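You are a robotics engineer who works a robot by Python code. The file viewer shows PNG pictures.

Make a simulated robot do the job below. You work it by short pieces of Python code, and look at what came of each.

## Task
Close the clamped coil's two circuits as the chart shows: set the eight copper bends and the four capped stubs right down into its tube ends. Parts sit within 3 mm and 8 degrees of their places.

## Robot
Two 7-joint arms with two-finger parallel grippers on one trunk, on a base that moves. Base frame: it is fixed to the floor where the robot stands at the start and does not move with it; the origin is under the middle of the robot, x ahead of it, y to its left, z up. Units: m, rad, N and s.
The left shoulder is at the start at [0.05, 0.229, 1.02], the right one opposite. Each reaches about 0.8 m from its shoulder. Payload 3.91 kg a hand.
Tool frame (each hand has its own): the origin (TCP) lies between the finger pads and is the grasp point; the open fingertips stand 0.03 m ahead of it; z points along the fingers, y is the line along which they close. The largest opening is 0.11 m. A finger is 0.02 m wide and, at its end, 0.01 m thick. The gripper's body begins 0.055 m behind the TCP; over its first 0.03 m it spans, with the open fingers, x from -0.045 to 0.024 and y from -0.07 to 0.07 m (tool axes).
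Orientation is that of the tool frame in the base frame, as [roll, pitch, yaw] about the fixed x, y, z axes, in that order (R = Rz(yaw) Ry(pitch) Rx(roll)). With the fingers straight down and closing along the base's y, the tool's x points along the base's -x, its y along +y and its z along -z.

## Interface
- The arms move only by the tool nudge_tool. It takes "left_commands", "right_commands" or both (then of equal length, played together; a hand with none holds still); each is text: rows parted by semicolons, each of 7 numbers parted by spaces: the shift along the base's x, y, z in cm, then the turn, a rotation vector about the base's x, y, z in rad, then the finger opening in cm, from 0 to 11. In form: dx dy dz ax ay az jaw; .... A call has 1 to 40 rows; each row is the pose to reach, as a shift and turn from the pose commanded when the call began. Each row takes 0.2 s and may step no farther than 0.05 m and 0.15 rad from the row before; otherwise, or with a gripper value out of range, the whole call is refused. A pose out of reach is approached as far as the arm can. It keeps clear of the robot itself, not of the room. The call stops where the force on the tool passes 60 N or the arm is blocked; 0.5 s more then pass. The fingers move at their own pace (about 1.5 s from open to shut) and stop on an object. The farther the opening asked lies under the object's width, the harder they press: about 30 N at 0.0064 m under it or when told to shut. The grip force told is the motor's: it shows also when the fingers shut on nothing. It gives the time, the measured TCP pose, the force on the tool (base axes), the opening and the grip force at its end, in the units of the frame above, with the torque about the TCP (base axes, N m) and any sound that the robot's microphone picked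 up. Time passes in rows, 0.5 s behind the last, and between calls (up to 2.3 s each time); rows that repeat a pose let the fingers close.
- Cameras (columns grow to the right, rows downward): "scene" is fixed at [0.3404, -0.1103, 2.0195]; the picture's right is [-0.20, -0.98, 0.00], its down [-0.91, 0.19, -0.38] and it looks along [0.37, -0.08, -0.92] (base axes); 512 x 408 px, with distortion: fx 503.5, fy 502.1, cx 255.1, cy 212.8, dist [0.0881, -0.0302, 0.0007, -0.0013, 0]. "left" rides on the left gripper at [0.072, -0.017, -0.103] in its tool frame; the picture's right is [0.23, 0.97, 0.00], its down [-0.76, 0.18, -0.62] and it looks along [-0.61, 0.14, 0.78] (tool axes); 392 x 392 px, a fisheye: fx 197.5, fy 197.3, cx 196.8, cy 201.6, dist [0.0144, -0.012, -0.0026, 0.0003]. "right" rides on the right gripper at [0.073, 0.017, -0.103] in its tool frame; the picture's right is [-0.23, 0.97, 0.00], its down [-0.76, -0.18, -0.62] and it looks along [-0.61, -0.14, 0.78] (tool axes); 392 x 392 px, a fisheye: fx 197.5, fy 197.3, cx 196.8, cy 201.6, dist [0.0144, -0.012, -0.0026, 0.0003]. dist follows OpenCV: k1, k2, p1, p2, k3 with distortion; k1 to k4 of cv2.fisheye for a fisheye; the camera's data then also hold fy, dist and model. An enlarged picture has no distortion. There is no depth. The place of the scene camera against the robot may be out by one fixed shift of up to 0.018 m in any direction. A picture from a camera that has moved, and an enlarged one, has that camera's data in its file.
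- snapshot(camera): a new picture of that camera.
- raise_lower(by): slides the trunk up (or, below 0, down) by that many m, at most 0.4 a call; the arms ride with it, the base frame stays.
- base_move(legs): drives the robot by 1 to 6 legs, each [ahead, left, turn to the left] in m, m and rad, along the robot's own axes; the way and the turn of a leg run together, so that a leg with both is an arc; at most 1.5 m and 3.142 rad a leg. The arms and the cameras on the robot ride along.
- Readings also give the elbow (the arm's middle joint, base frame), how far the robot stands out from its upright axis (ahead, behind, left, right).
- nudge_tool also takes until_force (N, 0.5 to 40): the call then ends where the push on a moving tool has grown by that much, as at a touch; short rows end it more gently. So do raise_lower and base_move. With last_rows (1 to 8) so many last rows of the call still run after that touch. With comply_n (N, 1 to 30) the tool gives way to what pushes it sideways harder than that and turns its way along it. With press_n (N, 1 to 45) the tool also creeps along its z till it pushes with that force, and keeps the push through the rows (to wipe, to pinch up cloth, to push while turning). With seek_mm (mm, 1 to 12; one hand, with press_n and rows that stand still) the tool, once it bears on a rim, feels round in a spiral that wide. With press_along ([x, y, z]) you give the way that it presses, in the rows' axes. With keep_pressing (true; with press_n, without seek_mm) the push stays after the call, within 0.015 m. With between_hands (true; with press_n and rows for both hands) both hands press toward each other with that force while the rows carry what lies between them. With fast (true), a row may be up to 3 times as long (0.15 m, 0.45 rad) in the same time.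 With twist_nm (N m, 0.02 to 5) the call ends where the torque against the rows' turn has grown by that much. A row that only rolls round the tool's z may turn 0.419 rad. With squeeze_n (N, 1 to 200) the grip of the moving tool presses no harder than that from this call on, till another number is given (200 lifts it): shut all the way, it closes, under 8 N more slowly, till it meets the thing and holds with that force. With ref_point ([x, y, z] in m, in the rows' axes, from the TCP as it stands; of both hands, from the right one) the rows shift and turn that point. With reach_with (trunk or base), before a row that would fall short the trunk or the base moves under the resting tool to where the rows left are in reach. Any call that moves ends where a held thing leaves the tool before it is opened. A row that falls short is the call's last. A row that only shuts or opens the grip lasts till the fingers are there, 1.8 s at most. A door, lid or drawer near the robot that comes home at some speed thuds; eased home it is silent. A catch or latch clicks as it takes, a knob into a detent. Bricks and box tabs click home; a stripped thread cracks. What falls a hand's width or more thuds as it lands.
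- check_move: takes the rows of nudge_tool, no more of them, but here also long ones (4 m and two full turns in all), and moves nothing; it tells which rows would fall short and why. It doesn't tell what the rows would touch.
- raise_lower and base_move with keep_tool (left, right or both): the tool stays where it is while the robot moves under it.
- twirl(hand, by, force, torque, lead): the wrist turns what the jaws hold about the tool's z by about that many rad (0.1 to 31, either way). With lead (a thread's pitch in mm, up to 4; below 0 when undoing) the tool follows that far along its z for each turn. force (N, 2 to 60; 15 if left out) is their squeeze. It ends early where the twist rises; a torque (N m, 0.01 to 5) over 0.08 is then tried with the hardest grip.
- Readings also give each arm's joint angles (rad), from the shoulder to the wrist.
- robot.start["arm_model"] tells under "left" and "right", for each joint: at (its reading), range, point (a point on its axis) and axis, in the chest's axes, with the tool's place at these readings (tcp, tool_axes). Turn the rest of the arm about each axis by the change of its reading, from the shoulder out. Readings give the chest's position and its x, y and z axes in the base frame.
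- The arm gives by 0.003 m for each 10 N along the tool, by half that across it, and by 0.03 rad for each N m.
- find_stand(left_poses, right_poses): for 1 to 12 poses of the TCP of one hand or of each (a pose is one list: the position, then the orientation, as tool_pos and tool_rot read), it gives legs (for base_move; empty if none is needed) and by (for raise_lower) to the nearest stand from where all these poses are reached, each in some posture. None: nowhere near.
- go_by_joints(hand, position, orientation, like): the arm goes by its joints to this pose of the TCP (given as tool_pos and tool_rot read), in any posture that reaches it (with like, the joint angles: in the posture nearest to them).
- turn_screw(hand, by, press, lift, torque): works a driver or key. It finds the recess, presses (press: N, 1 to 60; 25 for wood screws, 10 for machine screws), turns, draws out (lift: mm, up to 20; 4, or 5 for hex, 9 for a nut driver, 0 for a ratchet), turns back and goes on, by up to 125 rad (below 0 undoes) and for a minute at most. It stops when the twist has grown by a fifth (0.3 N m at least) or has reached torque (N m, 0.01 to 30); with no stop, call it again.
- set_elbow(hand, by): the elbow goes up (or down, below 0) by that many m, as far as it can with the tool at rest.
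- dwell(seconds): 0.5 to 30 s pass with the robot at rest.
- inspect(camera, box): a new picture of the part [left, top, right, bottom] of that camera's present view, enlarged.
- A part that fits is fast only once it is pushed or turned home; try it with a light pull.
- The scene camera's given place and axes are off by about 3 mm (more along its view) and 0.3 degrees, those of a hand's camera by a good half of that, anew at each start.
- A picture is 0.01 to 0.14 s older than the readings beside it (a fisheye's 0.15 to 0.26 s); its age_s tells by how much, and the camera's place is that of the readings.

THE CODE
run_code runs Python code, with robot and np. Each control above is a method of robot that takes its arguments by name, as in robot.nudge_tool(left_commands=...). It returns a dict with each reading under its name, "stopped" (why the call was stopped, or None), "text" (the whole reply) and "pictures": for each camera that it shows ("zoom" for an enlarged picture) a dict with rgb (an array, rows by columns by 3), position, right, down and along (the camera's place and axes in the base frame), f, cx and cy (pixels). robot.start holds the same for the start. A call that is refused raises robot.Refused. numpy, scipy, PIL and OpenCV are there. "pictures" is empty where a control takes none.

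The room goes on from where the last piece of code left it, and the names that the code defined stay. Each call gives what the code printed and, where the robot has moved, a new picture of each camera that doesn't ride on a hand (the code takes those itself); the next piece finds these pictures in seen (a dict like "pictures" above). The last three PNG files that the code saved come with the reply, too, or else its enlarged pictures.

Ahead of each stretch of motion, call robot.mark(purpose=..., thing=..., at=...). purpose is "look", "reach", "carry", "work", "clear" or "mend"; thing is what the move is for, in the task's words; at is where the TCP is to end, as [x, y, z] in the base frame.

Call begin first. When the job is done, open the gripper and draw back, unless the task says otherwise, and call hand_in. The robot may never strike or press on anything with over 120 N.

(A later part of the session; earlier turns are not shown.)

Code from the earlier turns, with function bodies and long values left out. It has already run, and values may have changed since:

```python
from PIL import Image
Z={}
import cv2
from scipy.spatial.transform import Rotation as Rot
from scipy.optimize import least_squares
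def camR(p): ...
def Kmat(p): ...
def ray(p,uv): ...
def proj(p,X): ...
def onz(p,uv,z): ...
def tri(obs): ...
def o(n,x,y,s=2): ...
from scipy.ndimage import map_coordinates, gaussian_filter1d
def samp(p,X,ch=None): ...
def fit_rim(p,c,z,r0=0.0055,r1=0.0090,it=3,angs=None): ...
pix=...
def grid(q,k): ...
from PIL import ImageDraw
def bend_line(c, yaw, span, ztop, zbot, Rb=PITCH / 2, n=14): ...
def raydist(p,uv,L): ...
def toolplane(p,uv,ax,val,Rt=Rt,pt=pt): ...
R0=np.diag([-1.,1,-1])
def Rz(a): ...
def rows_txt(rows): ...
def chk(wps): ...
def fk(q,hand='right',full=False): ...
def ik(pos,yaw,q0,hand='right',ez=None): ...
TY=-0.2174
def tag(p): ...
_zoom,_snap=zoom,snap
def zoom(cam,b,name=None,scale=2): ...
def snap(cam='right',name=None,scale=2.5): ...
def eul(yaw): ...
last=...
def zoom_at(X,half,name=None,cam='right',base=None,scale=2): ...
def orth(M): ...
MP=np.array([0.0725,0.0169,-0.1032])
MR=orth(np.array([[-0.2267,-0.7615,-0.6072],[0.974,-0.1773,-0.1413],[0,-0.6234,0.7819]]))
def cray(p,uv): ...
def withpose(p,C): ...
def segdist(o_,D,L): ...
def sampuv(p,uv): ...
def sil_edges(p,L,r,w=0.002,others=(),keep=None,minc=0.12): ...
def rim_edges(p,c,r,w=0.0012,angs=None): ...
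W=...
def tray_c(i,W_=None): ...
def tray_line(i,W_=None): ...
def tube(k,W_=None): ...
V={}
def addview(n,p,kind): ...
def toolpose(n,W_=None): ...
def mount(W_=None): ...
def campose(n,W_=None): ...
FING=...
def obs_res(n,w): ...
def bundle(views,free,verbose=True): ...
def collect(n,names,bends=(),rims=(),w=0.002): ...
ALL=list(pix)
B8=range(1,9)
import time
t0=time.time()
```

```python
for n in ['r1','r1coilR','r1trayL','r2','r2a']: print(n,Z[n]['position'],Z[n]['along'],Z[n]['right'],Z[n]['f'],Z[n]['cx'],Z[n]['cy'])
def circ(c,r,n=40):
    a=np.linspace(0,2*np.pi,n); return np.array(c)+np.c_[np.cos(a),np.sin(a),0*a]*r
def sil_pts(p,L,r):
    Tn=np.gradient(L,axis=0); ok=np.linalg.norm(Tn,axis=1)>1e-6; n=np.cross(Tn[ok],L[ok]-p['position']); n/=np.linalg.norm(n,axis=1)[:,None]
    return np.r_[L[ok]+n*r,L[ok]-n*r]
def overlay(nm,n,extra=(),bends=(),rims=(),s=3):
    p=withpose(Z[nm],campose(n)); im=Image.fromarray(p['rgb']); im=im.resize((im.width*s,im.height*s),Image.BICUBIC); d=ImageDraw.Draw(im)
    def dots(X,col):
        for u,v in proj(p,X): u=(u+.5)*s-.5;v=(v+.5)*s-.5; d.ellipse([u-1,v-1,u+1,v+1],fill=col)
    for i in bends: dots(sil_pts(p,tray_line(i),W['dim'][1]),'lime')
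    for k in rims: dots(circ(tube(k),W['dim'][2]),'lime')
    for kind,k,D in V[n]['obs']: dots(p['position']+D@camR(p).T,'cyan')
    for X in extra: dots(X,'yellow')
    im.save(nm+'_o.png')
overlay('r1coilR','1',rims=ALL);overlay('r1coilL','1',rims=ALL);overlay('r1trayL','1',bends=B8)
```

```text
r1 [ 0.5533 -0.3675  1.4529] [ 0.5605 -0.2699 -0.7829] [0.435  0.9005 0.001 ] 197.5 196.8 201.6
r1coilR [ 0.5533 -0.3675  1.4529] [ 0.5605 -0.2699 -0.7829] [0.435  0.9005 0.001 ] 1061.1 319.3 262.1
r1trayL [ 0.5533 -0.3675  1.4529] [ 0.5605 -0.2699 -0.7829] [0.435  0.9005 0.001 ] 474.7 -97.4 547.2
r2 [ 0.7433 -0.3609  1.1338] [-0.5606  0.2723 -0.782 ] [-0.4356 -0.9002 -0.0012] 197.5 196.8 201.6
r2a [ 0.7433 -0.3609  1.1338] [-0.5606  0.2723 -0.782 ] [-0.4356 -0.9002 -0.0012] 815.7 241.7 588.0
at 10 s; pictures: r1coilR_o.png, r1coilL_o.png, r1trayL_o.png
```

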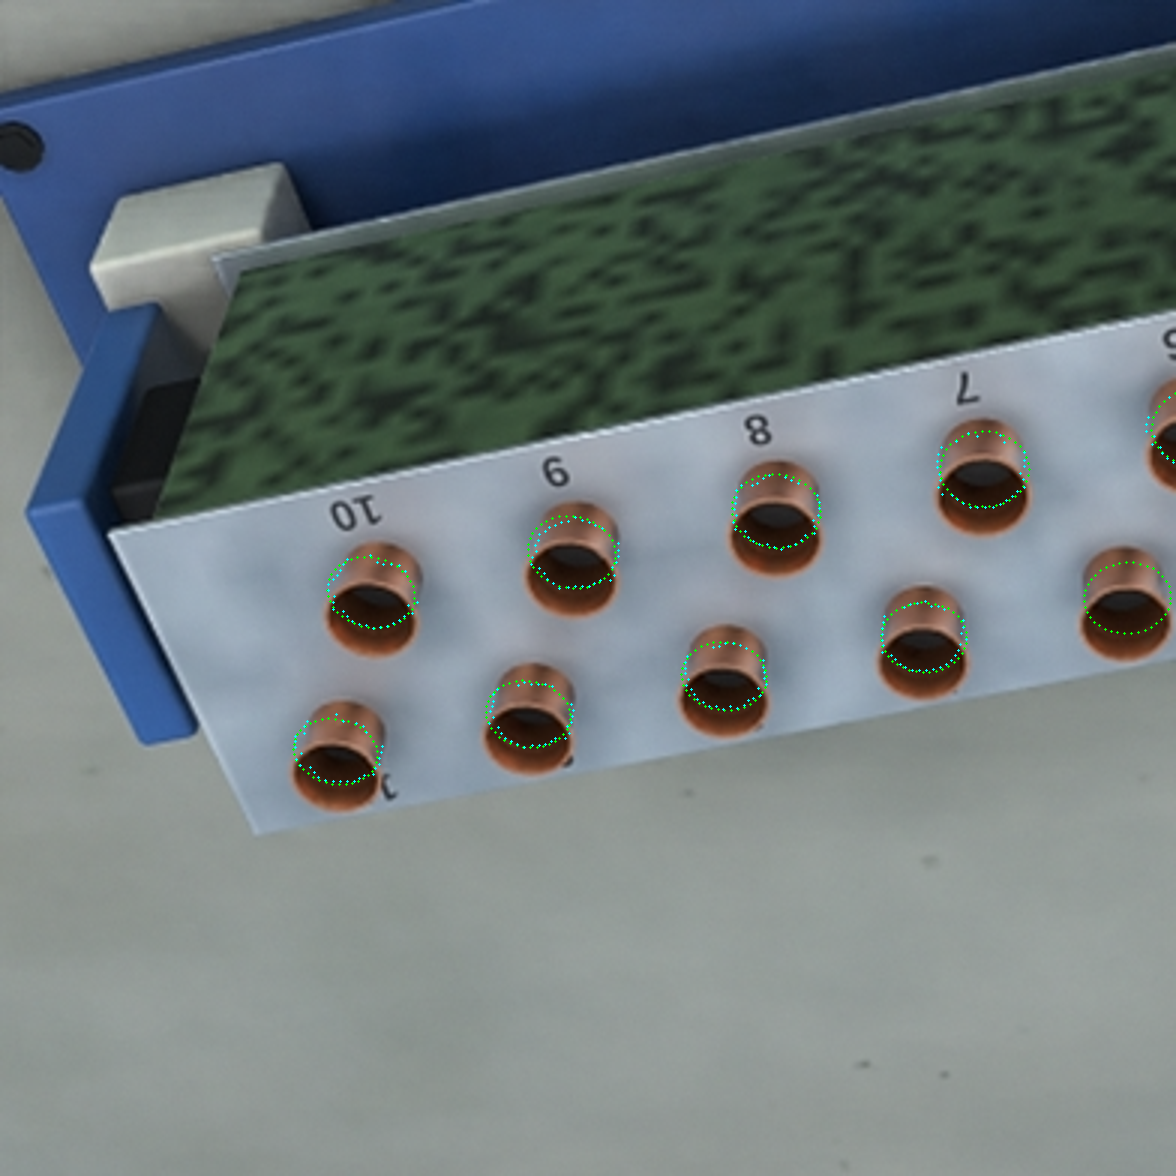

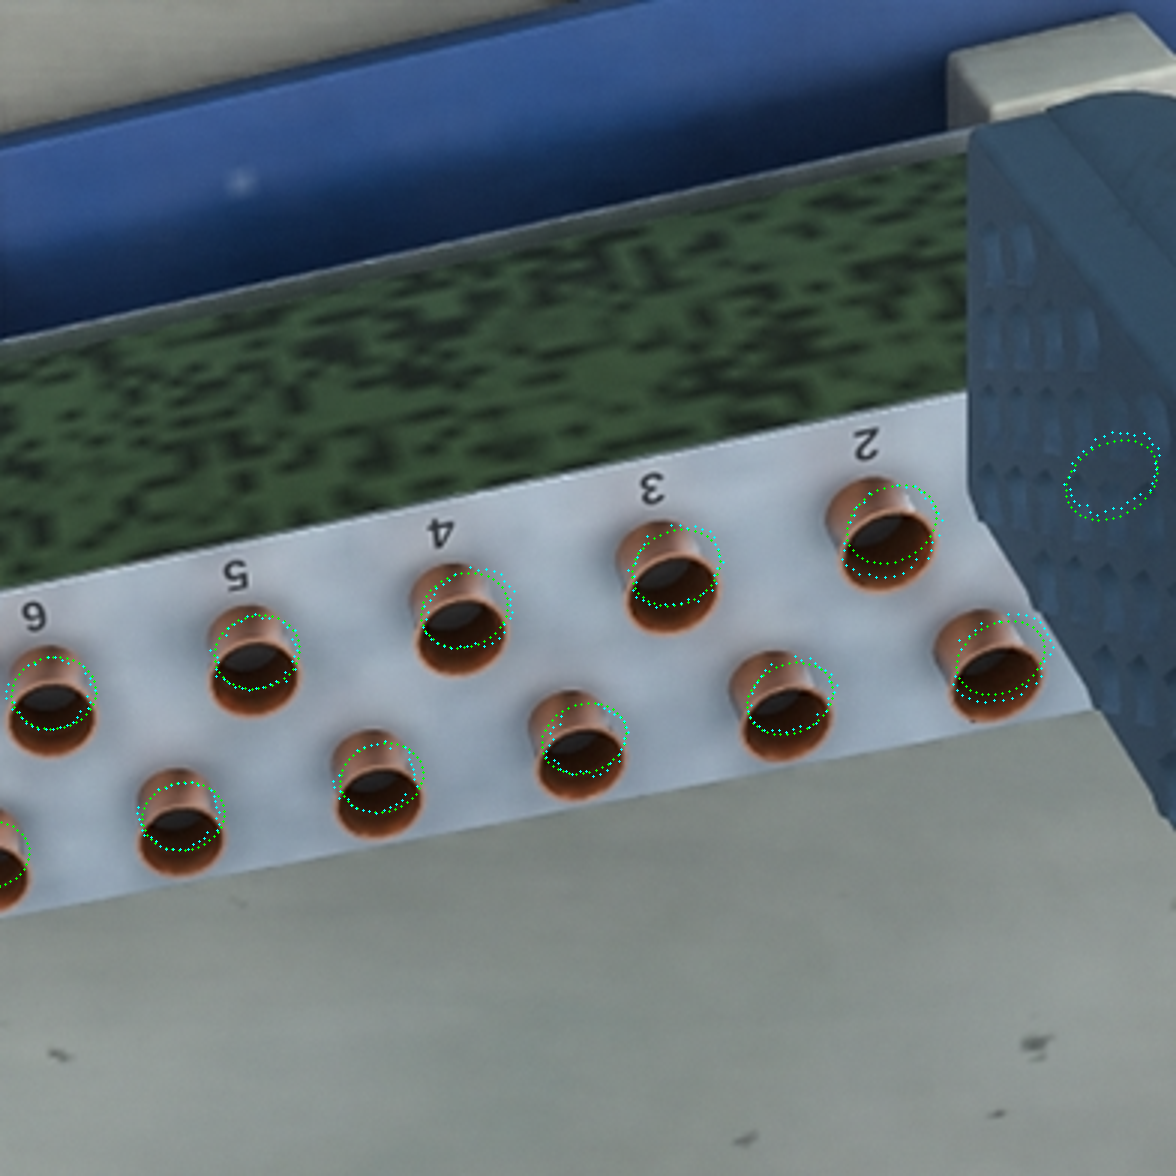

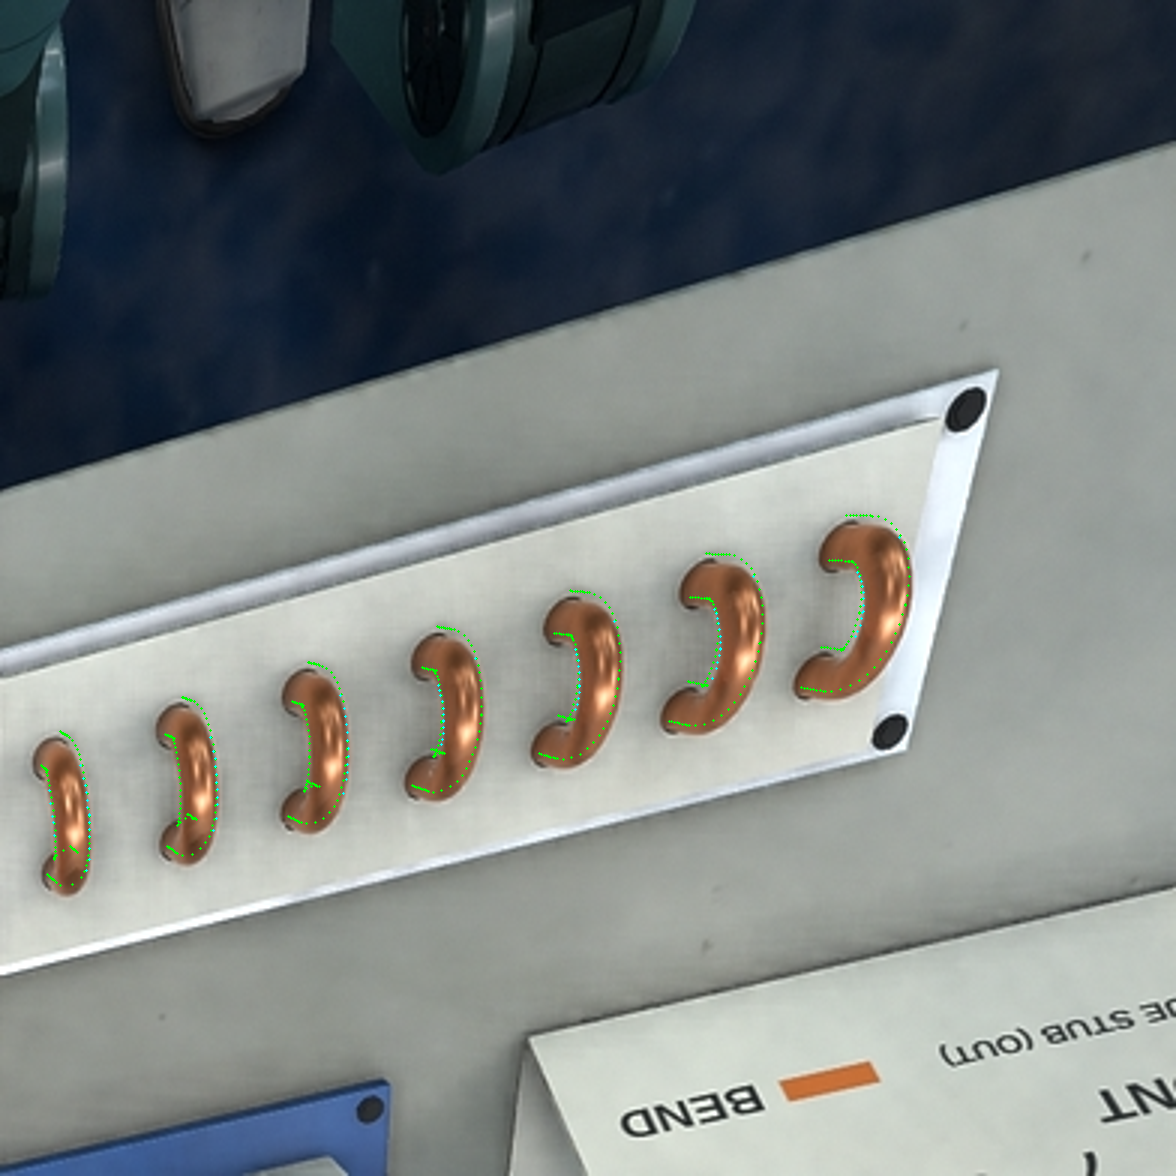

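```python
def find_mouth(p,c,rng=0.009):
    st=0.00025; n=int((rng+0.0085)/st); g=np.arange(-n,n+1)*st
    X=np.stack([c[0]+g[:,None]+0*g,c[1]+g+0*g[:,None],np.full((len(g),len(g)),c[2])],-1)
    I=np.nan_to_num(samp(p,X)[...,2],nan=150).astype(np.float32); I=np.minimum(I,110)
    m=int(0.0085/st); h=np.arange(-m,m+1)*st; K=(np.hypot(h[:,None],h)<0.0078).astype(np.float32)
    Rr=cv2.matchTemplate(I,K,cv2.TM_CCORR); i,j=np.unravel_index(Rr.argmin(),Rr.shape)
    return np.array([c[0]+g[i+m],c[1]+g[j+m],c[2]])
def collect(n,names,bends=(),rims=(),w=0.002,rng=0.004):
    V[n]['obs']=[]
    for nm in names:
        p=withpose(Z[nm],campose(n))
        for i in bends:
            L=tray_line(i); uv=sil_edges(p,L,W['dim'][1],w,[tray_line(j) for j in bends if abs(j-i)==1],keep=L[:,2]>L[0,2]+0.006)[::3]
            if len(uv)>3: V[n]['obs'].append(('bend',i,cray(p,uv)))
        for k in rims:
            c=tube(k); u,v=proj(p,c)[0]; H,Wd=p['rgb'].shape[:2]; rp=p['f']*0.010/((c-p['position'])@p['along'])
            if rp<0 or not(rp<u<Wd-rp and rp<v<H-rp): continue
            c=find_mouth(p,c,rng); c2,r2,_=fit_rim(p,c,c[2],0.0062,0.0088); uv=rim_edges(p,[*c2,c[2]],r2,0.0008)
            if len(uv)>10: V[n]['obs'].append(('rim',k,cray(p,uv)))
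W.update(tray=np.array([0.6765,-0.3285,0.867,-0.2174,0.045]),coil=np.array([0.8806,-0.273,0.978,-0.2174]),dim=np.array([0.0381,0.00635,0.0077]),he=np.zeros(6),vs=np.zeros(6),v1=np.zeros(6),v2=np.zeros(6))
for w_,rg in ((0.005,0.01),(0.003,0.006),(0.0015,0.003)):
    collect('s',['coilL','coilR','trayL','trayM'],B8,ALL,w_,rg); collect('1',['r1coilR','r1coilL','r1trayR','r1trayL'],B8,ALL[1:],w_,rg); collect('2',['r2a','r2b','r2c'],B8,(),w_)
    bundle(['s','1','2'],['tray','coil','dim','he','fing'],w_<0.004)
overlay('r1coilR','1',rims=ALL);overlay('r2a','2',bends=B8);overlay('r1trayL','1',bends=B8)
```

```text
tray [ 677.1  -329.65  869.1  -217.9    44.67]
coil [ 877.41 -273.55  981.19 -216.18]
dim [37.83  6.04  7.7 ]
he [ 0.27 -0.03 -0.02  0.48  6.02 -0.1 ]
fing [ 9.94 55.47 29.91]
vs [  3.75 -11.19  -9.9    4.88   0.5    3.84]
v1 [-0.58  1.3  -0.35  0.97  0.05 -0.61]
v2 [ 0.58 -1.28  0.37  0.5  -0.72  0.88]
s 888 med mm 0.065
1 783 med mm 0.108
2 203 med mm 0.105
tray [ 676.98 -329.59  868.98 -218.46   44.67]
coil [ 877.57 -273.48  981.07 -215.91]
dim [37.84  6.06  7.7 ]
he [ 0.28 -0.05  0.02  0.41  5.86 -0.09]
fing [ 9.94 55.46 29.91]
vs [  3.57 -11.13  -9.8    4.79   0.37   4.1 ]
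v1 [-0.57  1.27 -0.34  0.95  0.05 -0.31]
v2 [ 0.56 -1.25  0.36  0.48 -0.7   0.56]
s 885 med mm 0.063
1 785 med mm 0.108
2 209 med mm 0.098
at 10 s; pictures: r1coilR_o.png, r2a_o.png, r1trayL_o.png
```

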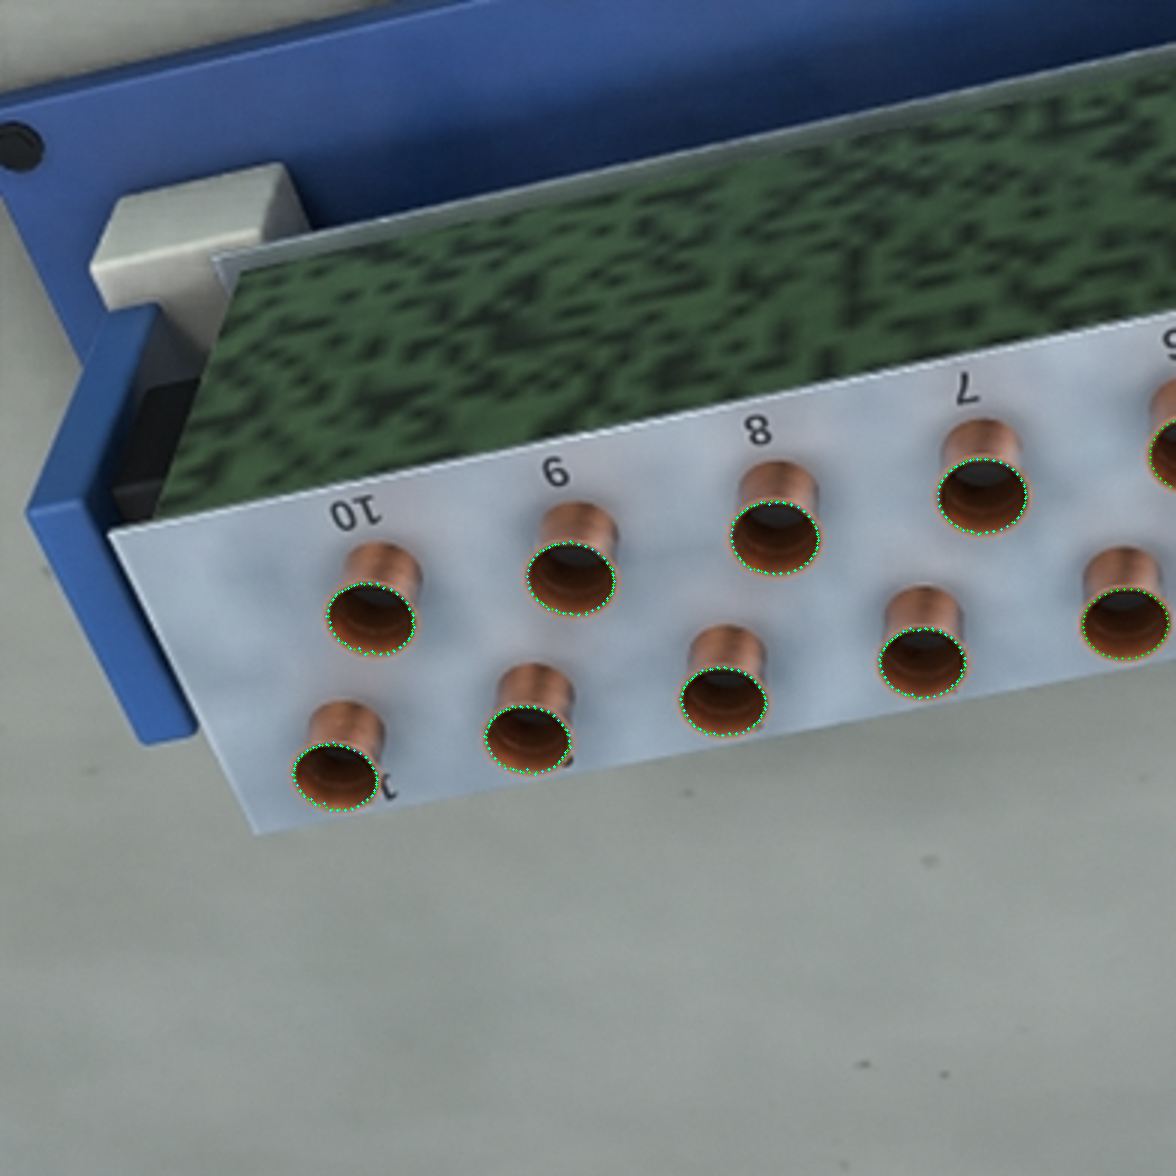

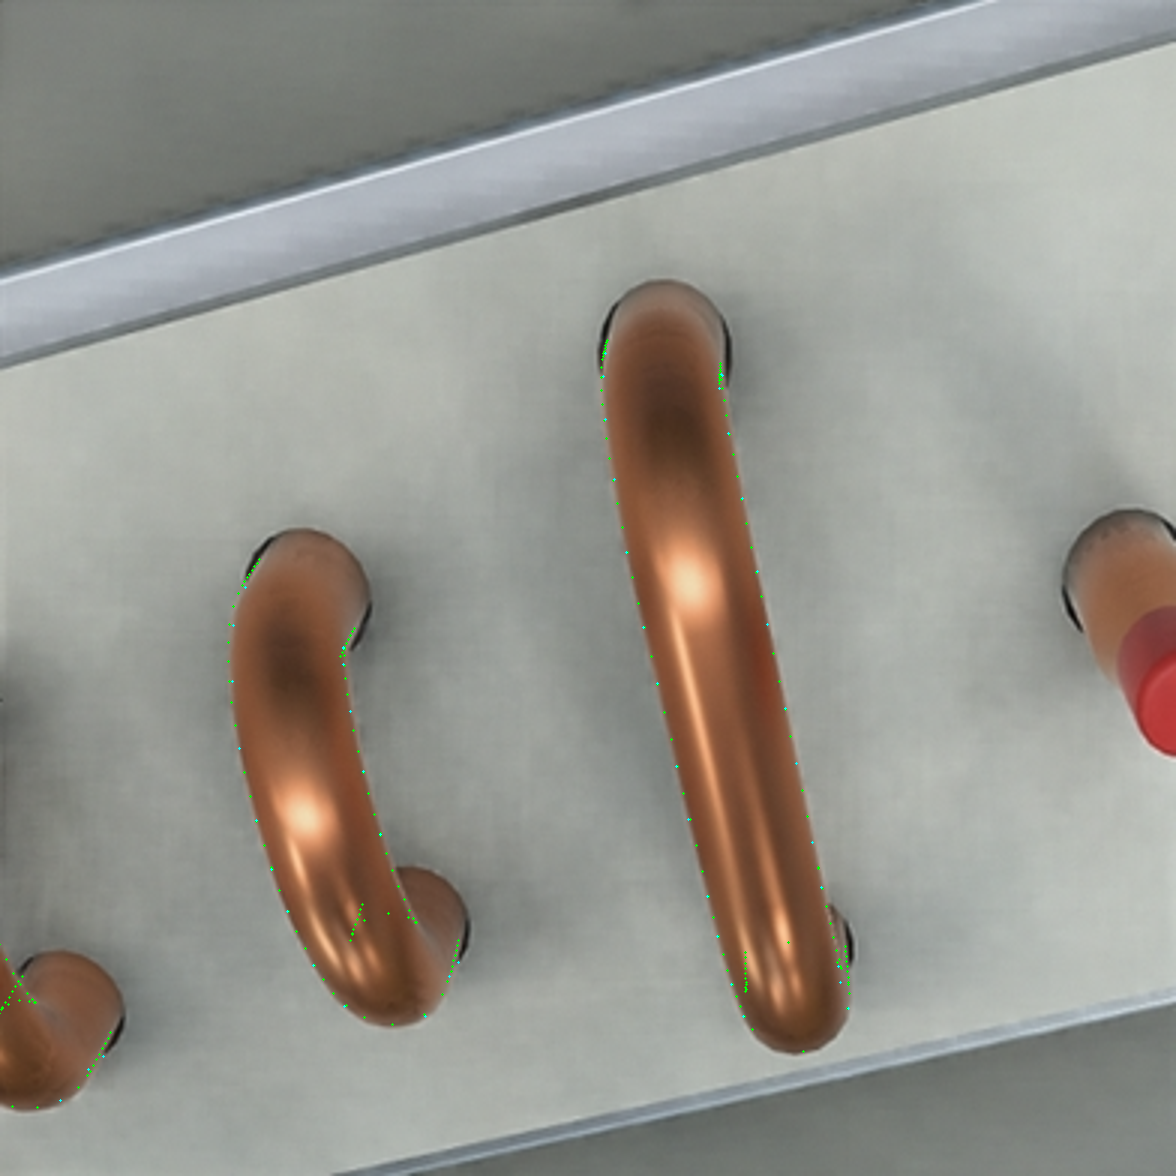

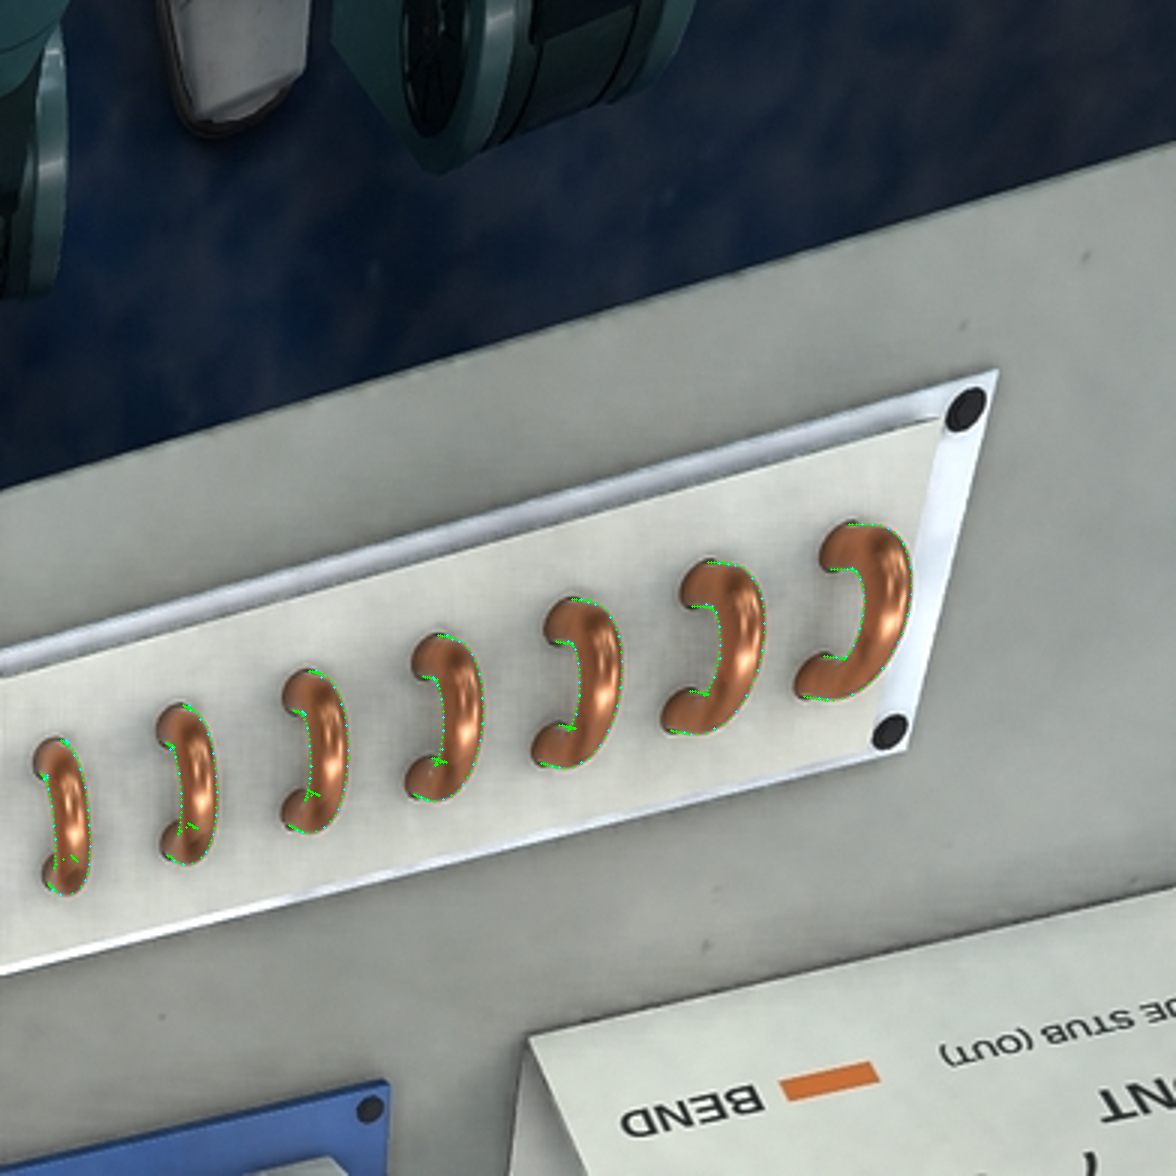

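```python
def bundle(views,free,verbose=True):
    keys=list(free)+['v'+n for n in views]; sz=[len(W[k]) for k in keys]
    def un(x):
        w=dict(W); i=0
        for k,s_ in zip(keys,sz): w[k]=x[i:i+s_]; i+=s_
        return w
    def f(x):
        w=un(x); res=[]
        for n in views:
            rr=obs_res(n,w)
            if rr:
                e=np.concatenate(rr)/0.00015; res.append(np.sign(e)*np.sqrt(np.log1p(e*e))*0.5)
            res.append(w['v'+n]/(np.r_[[0.01]*3,[0.005]*3] if V[n]['kind']=='scene' else np.r_[[0.0005]*3,[0.001]*3]*V[n].get('loose',1)))
        res.append(w['he']/np.r_[[0.002]*3,[0.003]*3]); m,M=mount(w)
        for d,(sx,sy) in FING:
            X=w['fing']*[sx,sy,1]-m; dd=M@d; res.append((X-dd*(X@dd))/0.00015)
        res.append((w['fing']-[0.01,0.055,0.03])/[0.0005,0.0005,0.001]); res.append([(w['dim'][2]-0.0077)/0.001,(w['dim'][0]-0.0381)/0.00001])
        return np.concatenate(res)
    s=least_squares(f,np.concatenate([W[k] for k in keys]),x_scale=1e-3,max_nfev=25); W.update(un(s.x))
    if verbose:
        for k in keys: print(k,(W[k]*1000).round(2))
        for n in views:
            rr=obs_res(n,W)
            if rr: e=np.concatenate(rr); print(n,len(e),'med mm',round(np.median(abs(e))*1000,3))
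V['1']['loose']=3
bundle(['s','1','2'],['tray','coil','dim','he','fing'])
cmd=np.array([0.676,-0.328,1.03,TY-np.pi])
def brief(r):
    print('t',r['clock'],'pos',r['right_tool_pos'],'rot',r['right_tool_rot'],'F',r['right_ft_force'],'T',r['right_torque'],'w',r['right_gripper_width'],'g',r['right_gripper_force'],'q',r['right_joint angles'],'stop',r['stopped'])
    known=('clock','left_','right_tool','right_ft_force:','right_torque','right_grip','right_joint','right_elbow','trunk tr','robot x','stands','chest')
    for l in r['text'].splitlines():
        if not l.startswith(known): print('  >',l)
def play(poses,jaws,**kw):
    global cmd,last
    poses=np.array(poses,float); jaws=np.broadcast_to(jaws,len(poses))
    rows=[[*((p[:3]-cmd[:3])*100),0,0,p[3]-cmd[3],j] for p,j in zip(poses,jaws)]
    last=robot.nudge_tool(right_commands=rows_txt(rows),**kw); cmd=poses[-1].copy(); brief(last); return last
def smooth(wps,rad=0.04,vmax=0.042,wmax=0.14,acc=0.012,start=None):
    # polyline with rounded corners, eased; poses are x,y,z,yaw
    P=[np.array(cmd if start is None else start,float)]+[np.array(w,float) for w in wps]; rad=np.broadcast_to(rad,len(P)); D=[P[0]]
    def line(a,b): return [a+(b-a)*t for t in np.linspace(0,1,60)[1:]]
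    for i in range(1,len(P)-1):
        l0=np.linalg.norm((P[i]-P[i-1])[:3]); l1=np.linalg.norm((P[i+1]-P[i])[:3])
        a=P[i]+(P[i-1]-P[i])*min(rad[i-1]/l0,0.5); b=P[i]+(P[i+1]-P[i])*min(rad[i-1]/l1,0.5)
        D+=line(D[-1],a); D+=[(1-t)**2*a+2*t*(1-t)*P[i]+t*t*b for t in np.linspace(0,1,40)[1:]]
    D+=line(D[-1],P[-1]); D=np.array(D); dd=np.diff(D,axis=0)
    s=np.r_[0,np.cumsum(np.maximum(np.linalg.norm(dd[:,:3],axis=1),abs(dd[:,3])*vmax/wmax))]
    for n in range(1,41):
        k=np.arange(n); v=np.minimum(np.minimum((k+.6)*acc,(n-k-.4)*acc),vmax)
        if v.sum()>=s[-1]: break
    assert v.sum()>=s[-1]
    t=np.cumsum(v)/v.sum()*s[-1]
    return np.stack([np.interp(t,s,D[:,i]) for i in range(4)],1)
PY=W['tray'][3]-np.pi
g=np.r_[tray_c(8)+[0,0,0.021],PY]
robot.mark(purpose='reach',thing='long copper bend',at=g[:3].tolist())
ps=smooth([g+[0,0,0.06,0],g],vmax=0.018,acc=0.006); print(len(ps))
play(ps,3.0)
p=snap('right','r3')
```

```text
tray [ 676.3  -328.42  867.68 -219.77   45.  ]
coil [ 877.69 -272.12  981.38 -218.04]
dim [38.1  6.1  7.7]
he [ 1.42  0.26 -0.75  1.31  2.37  0.51]
fing [10.05 56.04 30.15]
vs [-0.18 -7.02 -3.05  4.31 -0.27  1.81]
v1 [-3.51  2.55  1.23  1.68 -0.34 -1.78]
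v2 [ 0.39 -0.27 -0.13  0.21 -0.36  0.28]
s 885 med mm 0.062
1 785 med mm 0.101
2 209 med mm 0.089
11
t 12.3 pos [0.6766, -0.3275, 0.89] rot [-3.139, 0.0, -0.218] F [0.0, -0.2, 1.2] T [0.04, -0.01, -0.01] w 0.0297 g 0.0 q [1.117, 1.033, -1.55, 2.208, -1.979, 1.415, 1.201] stop None
  > right joints allow a turn about the tool's z of: [1.92, -4.189]
at 12 s; pictures: scene, r3.png
```

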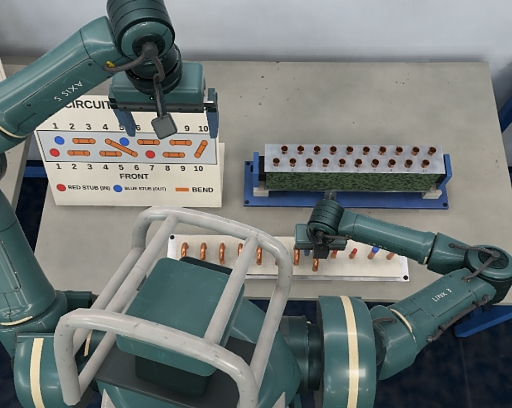

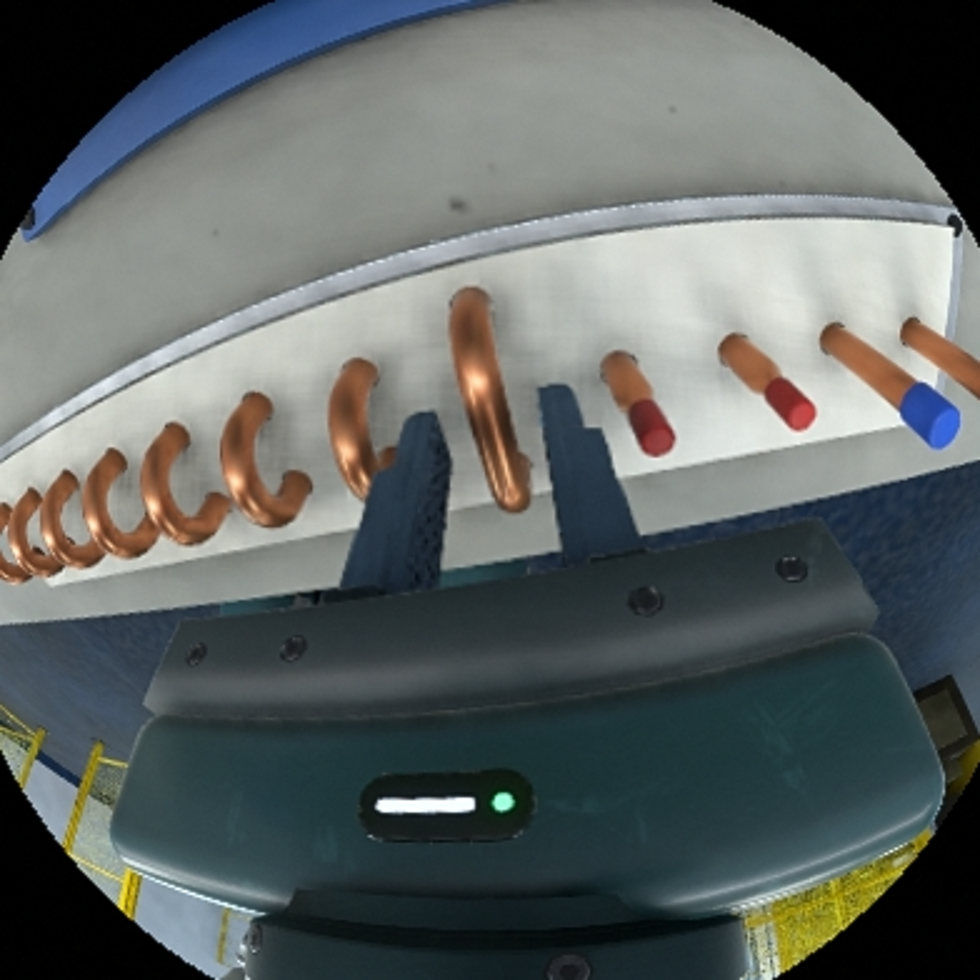

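```python
zoom('right',[140,105,250,215],'r3a');zoom('right',[80,135,165,220],'r3b');zoom('right',[25,160,95,230],'r3c');zoom('right',[160,135,230,205],'r3f');zoom('right',[230,120,330,200],'r3s')
addview('3',Z['r3'],'hand')
for w_ in (0.003,0.0012):
    collect('3',['r3a','r3b','r3c'],range(3,9),(),w_); bundle(['s','1','2','3'],['tray','coil','dim','he','fing'],w_<0.002)
P,R=toolpose('3'); print('tool',P,Rot.from_matrix(R).as_euler('xyz'),'cmd',cmd,'bend in tool',R.T@(tray_c(8)-P))
overlay('r3a','3',bends=[8]); 
fw=0.0297/2+W['fing'][1]-0.055
overlay('r3f','3',extra=[np.array([P+R@np.array([x,y,W['fing'][2]]) for x in np.linspace(-.01,.01,9) for y in (-fw,fw)])])
```

```text
tray [ 675.35 -328.8   866.34 -217.18   45.01]
coil [ 876.55 -271.98  980.24 -215.61]
dim [38.1   6.12  7.7 ]
he [ 1.81  0.15 -0.86  0.52  0.52  0.34]
fing [10.08 56.14 30.17]
vs [-1.71 -8.31 -4.04  4.42 -0.23  4.28]
v1 [-4.26  2.06 -0.18  1.2   1.43  0.49]
v2 [-0.38 -0.53 -1.15 -0.44  0.3   2.07]
v3 [ 0.86  0.31  1.18  0.51 -0.24 -2.14]
s 885 med mm 0.062
1 785 med mm 0.102
2 209 med mm 0.101
3 130 med mm 0.101
tool [ 0.6766 -0.3285  0.8906] [-3.1406  0.0006 -0.2204] cmd [ 0.6763 -0.3284  0.8887 -3.3614] bend in tool [-0.0011  0.0006  0.0243]
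at 12 s; pictures: r3s.png, r3a_o.png, r3f_o.png
```

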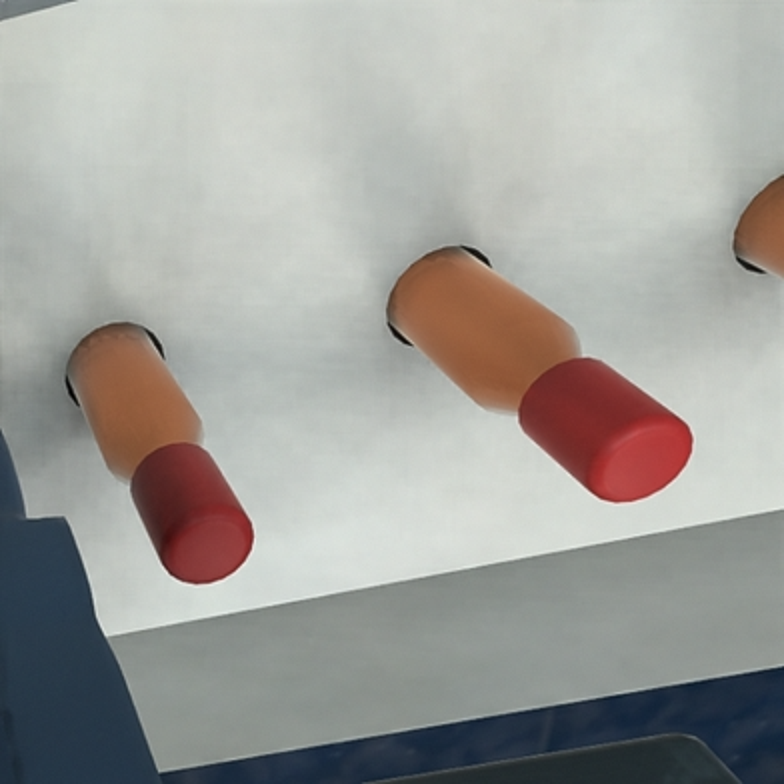

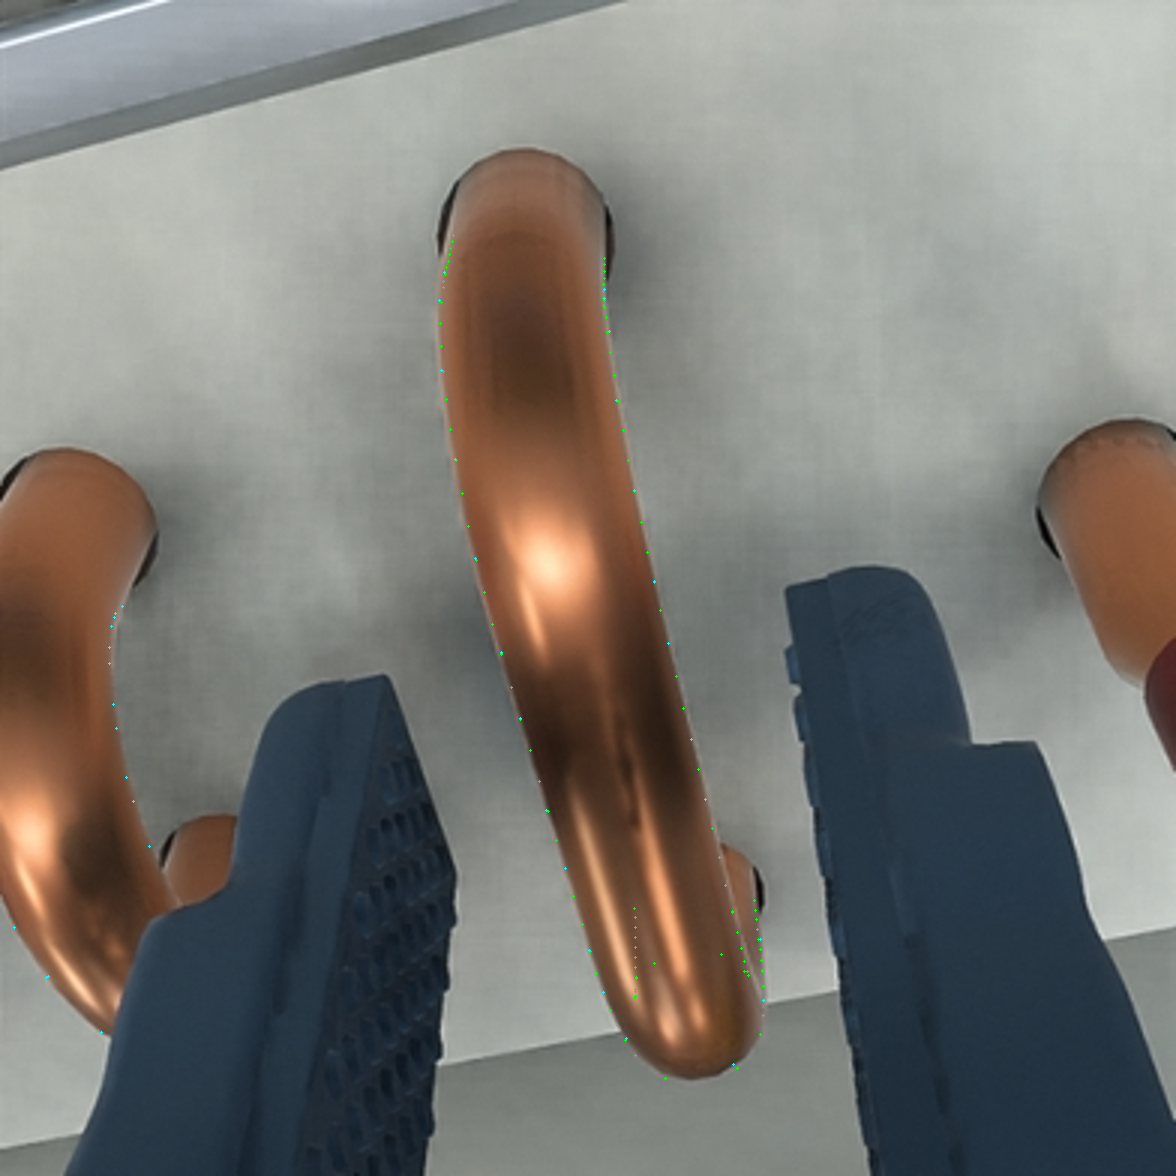

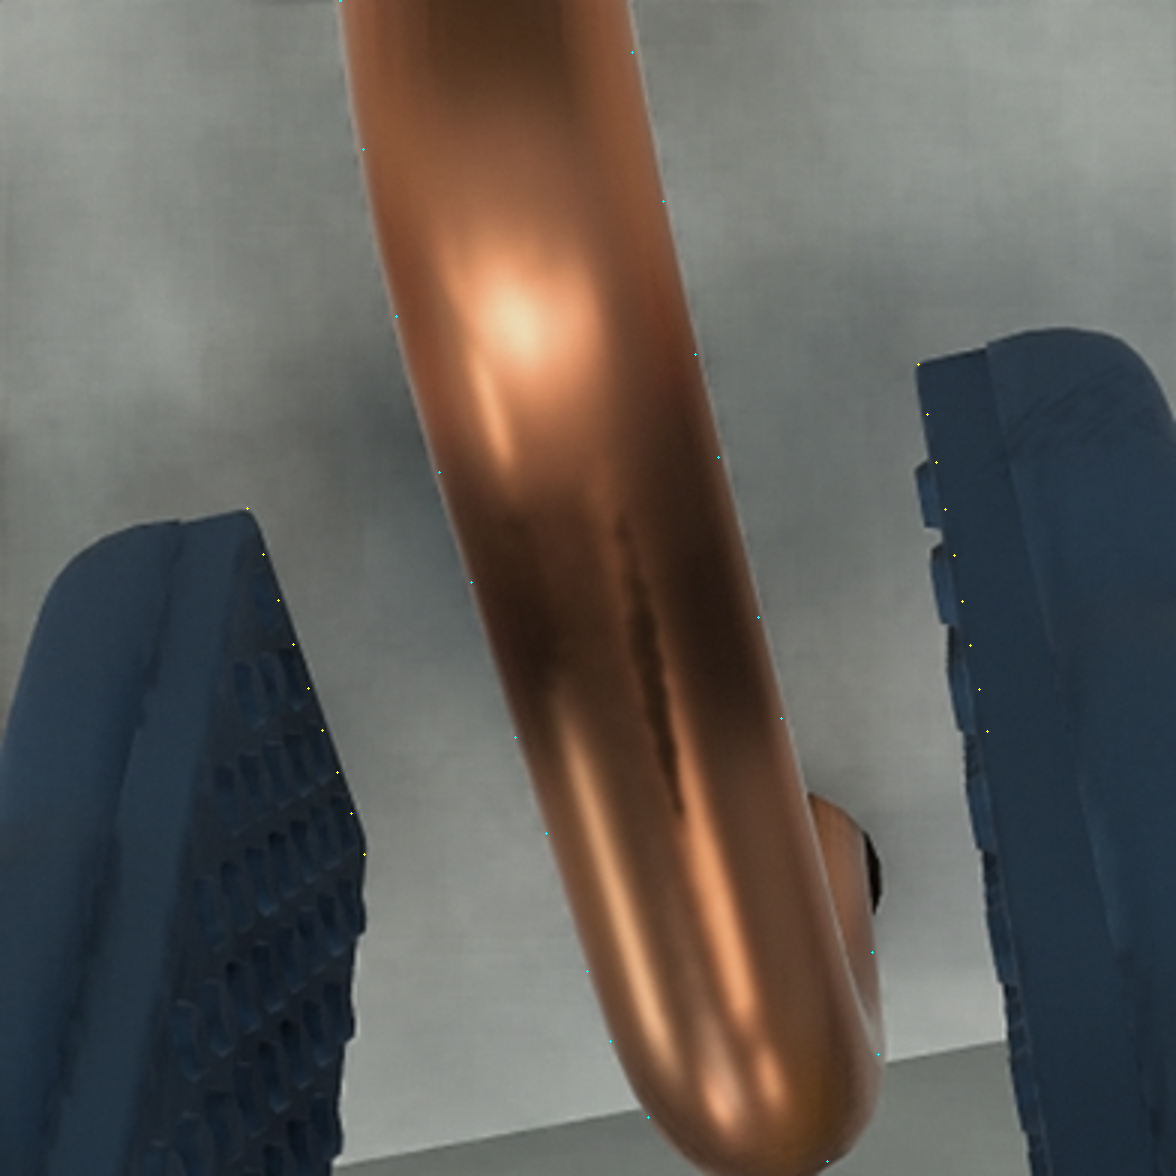

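```python
g=cmd.copy(); g[:3]+=tray_c(8)+[0,0,0.020]-P; g[3]+=0.003
play([g]*6,[2.2,1.4,0,0,0,0])
p=snap('right','r4'); zoom('right',[140,105,250,215],'r4a',3);zoom('right',[80,135,165,220],'r4b');zoom('right',[25,160,95,230],'r4c')
addview('4',Z['r4'],'hand')
for w_ in (0.003,0.0012):
    collect('4',['r4a','r4b','r4c'],range(3,9),(),w_); bundle(['4'],[],w_<0.002)
P,R=toolpose('4'); print('tool',P,Rot.from_matrix(R).as_euler('xyz'),'cmd',cmd,'bend in tool',R.T@(tray_c(8)-P))
overlay('r4a','4',bends=[8])
```

```text
t 14.0 pos [0.6763, -0.3284, 0.8848] rot [-3.139, 0.0, -0.218] F [0.4, 0.8, 0.8] T [0.0, 0.03, 0.0] w 0.0106 g 30.3 q [1.108, 1.033, -1.553, 2.204, -1.99, 1.407, 1.201] stop None
  > right_mean force: [0.04, -0.39, -0.02]
  > right joints allow a turn about the tool's z of: [1.92, -4.363]
v4 [-0.01 -0.99 -0.24 -0.54  0.09 -1.73]
4 131 med mm 0.183
tool [ 0.6763 -0.3288  0.8842] [-3.1408  0.0012 -0.219 ] cmd [ 0.6751 -0.3287  0.8844 -3.3584] bend in tool [-0.001   0.0002  0.0178]
at 14 s; pictures: scene, r4b.png, r4c.png, r4a_o.png
```

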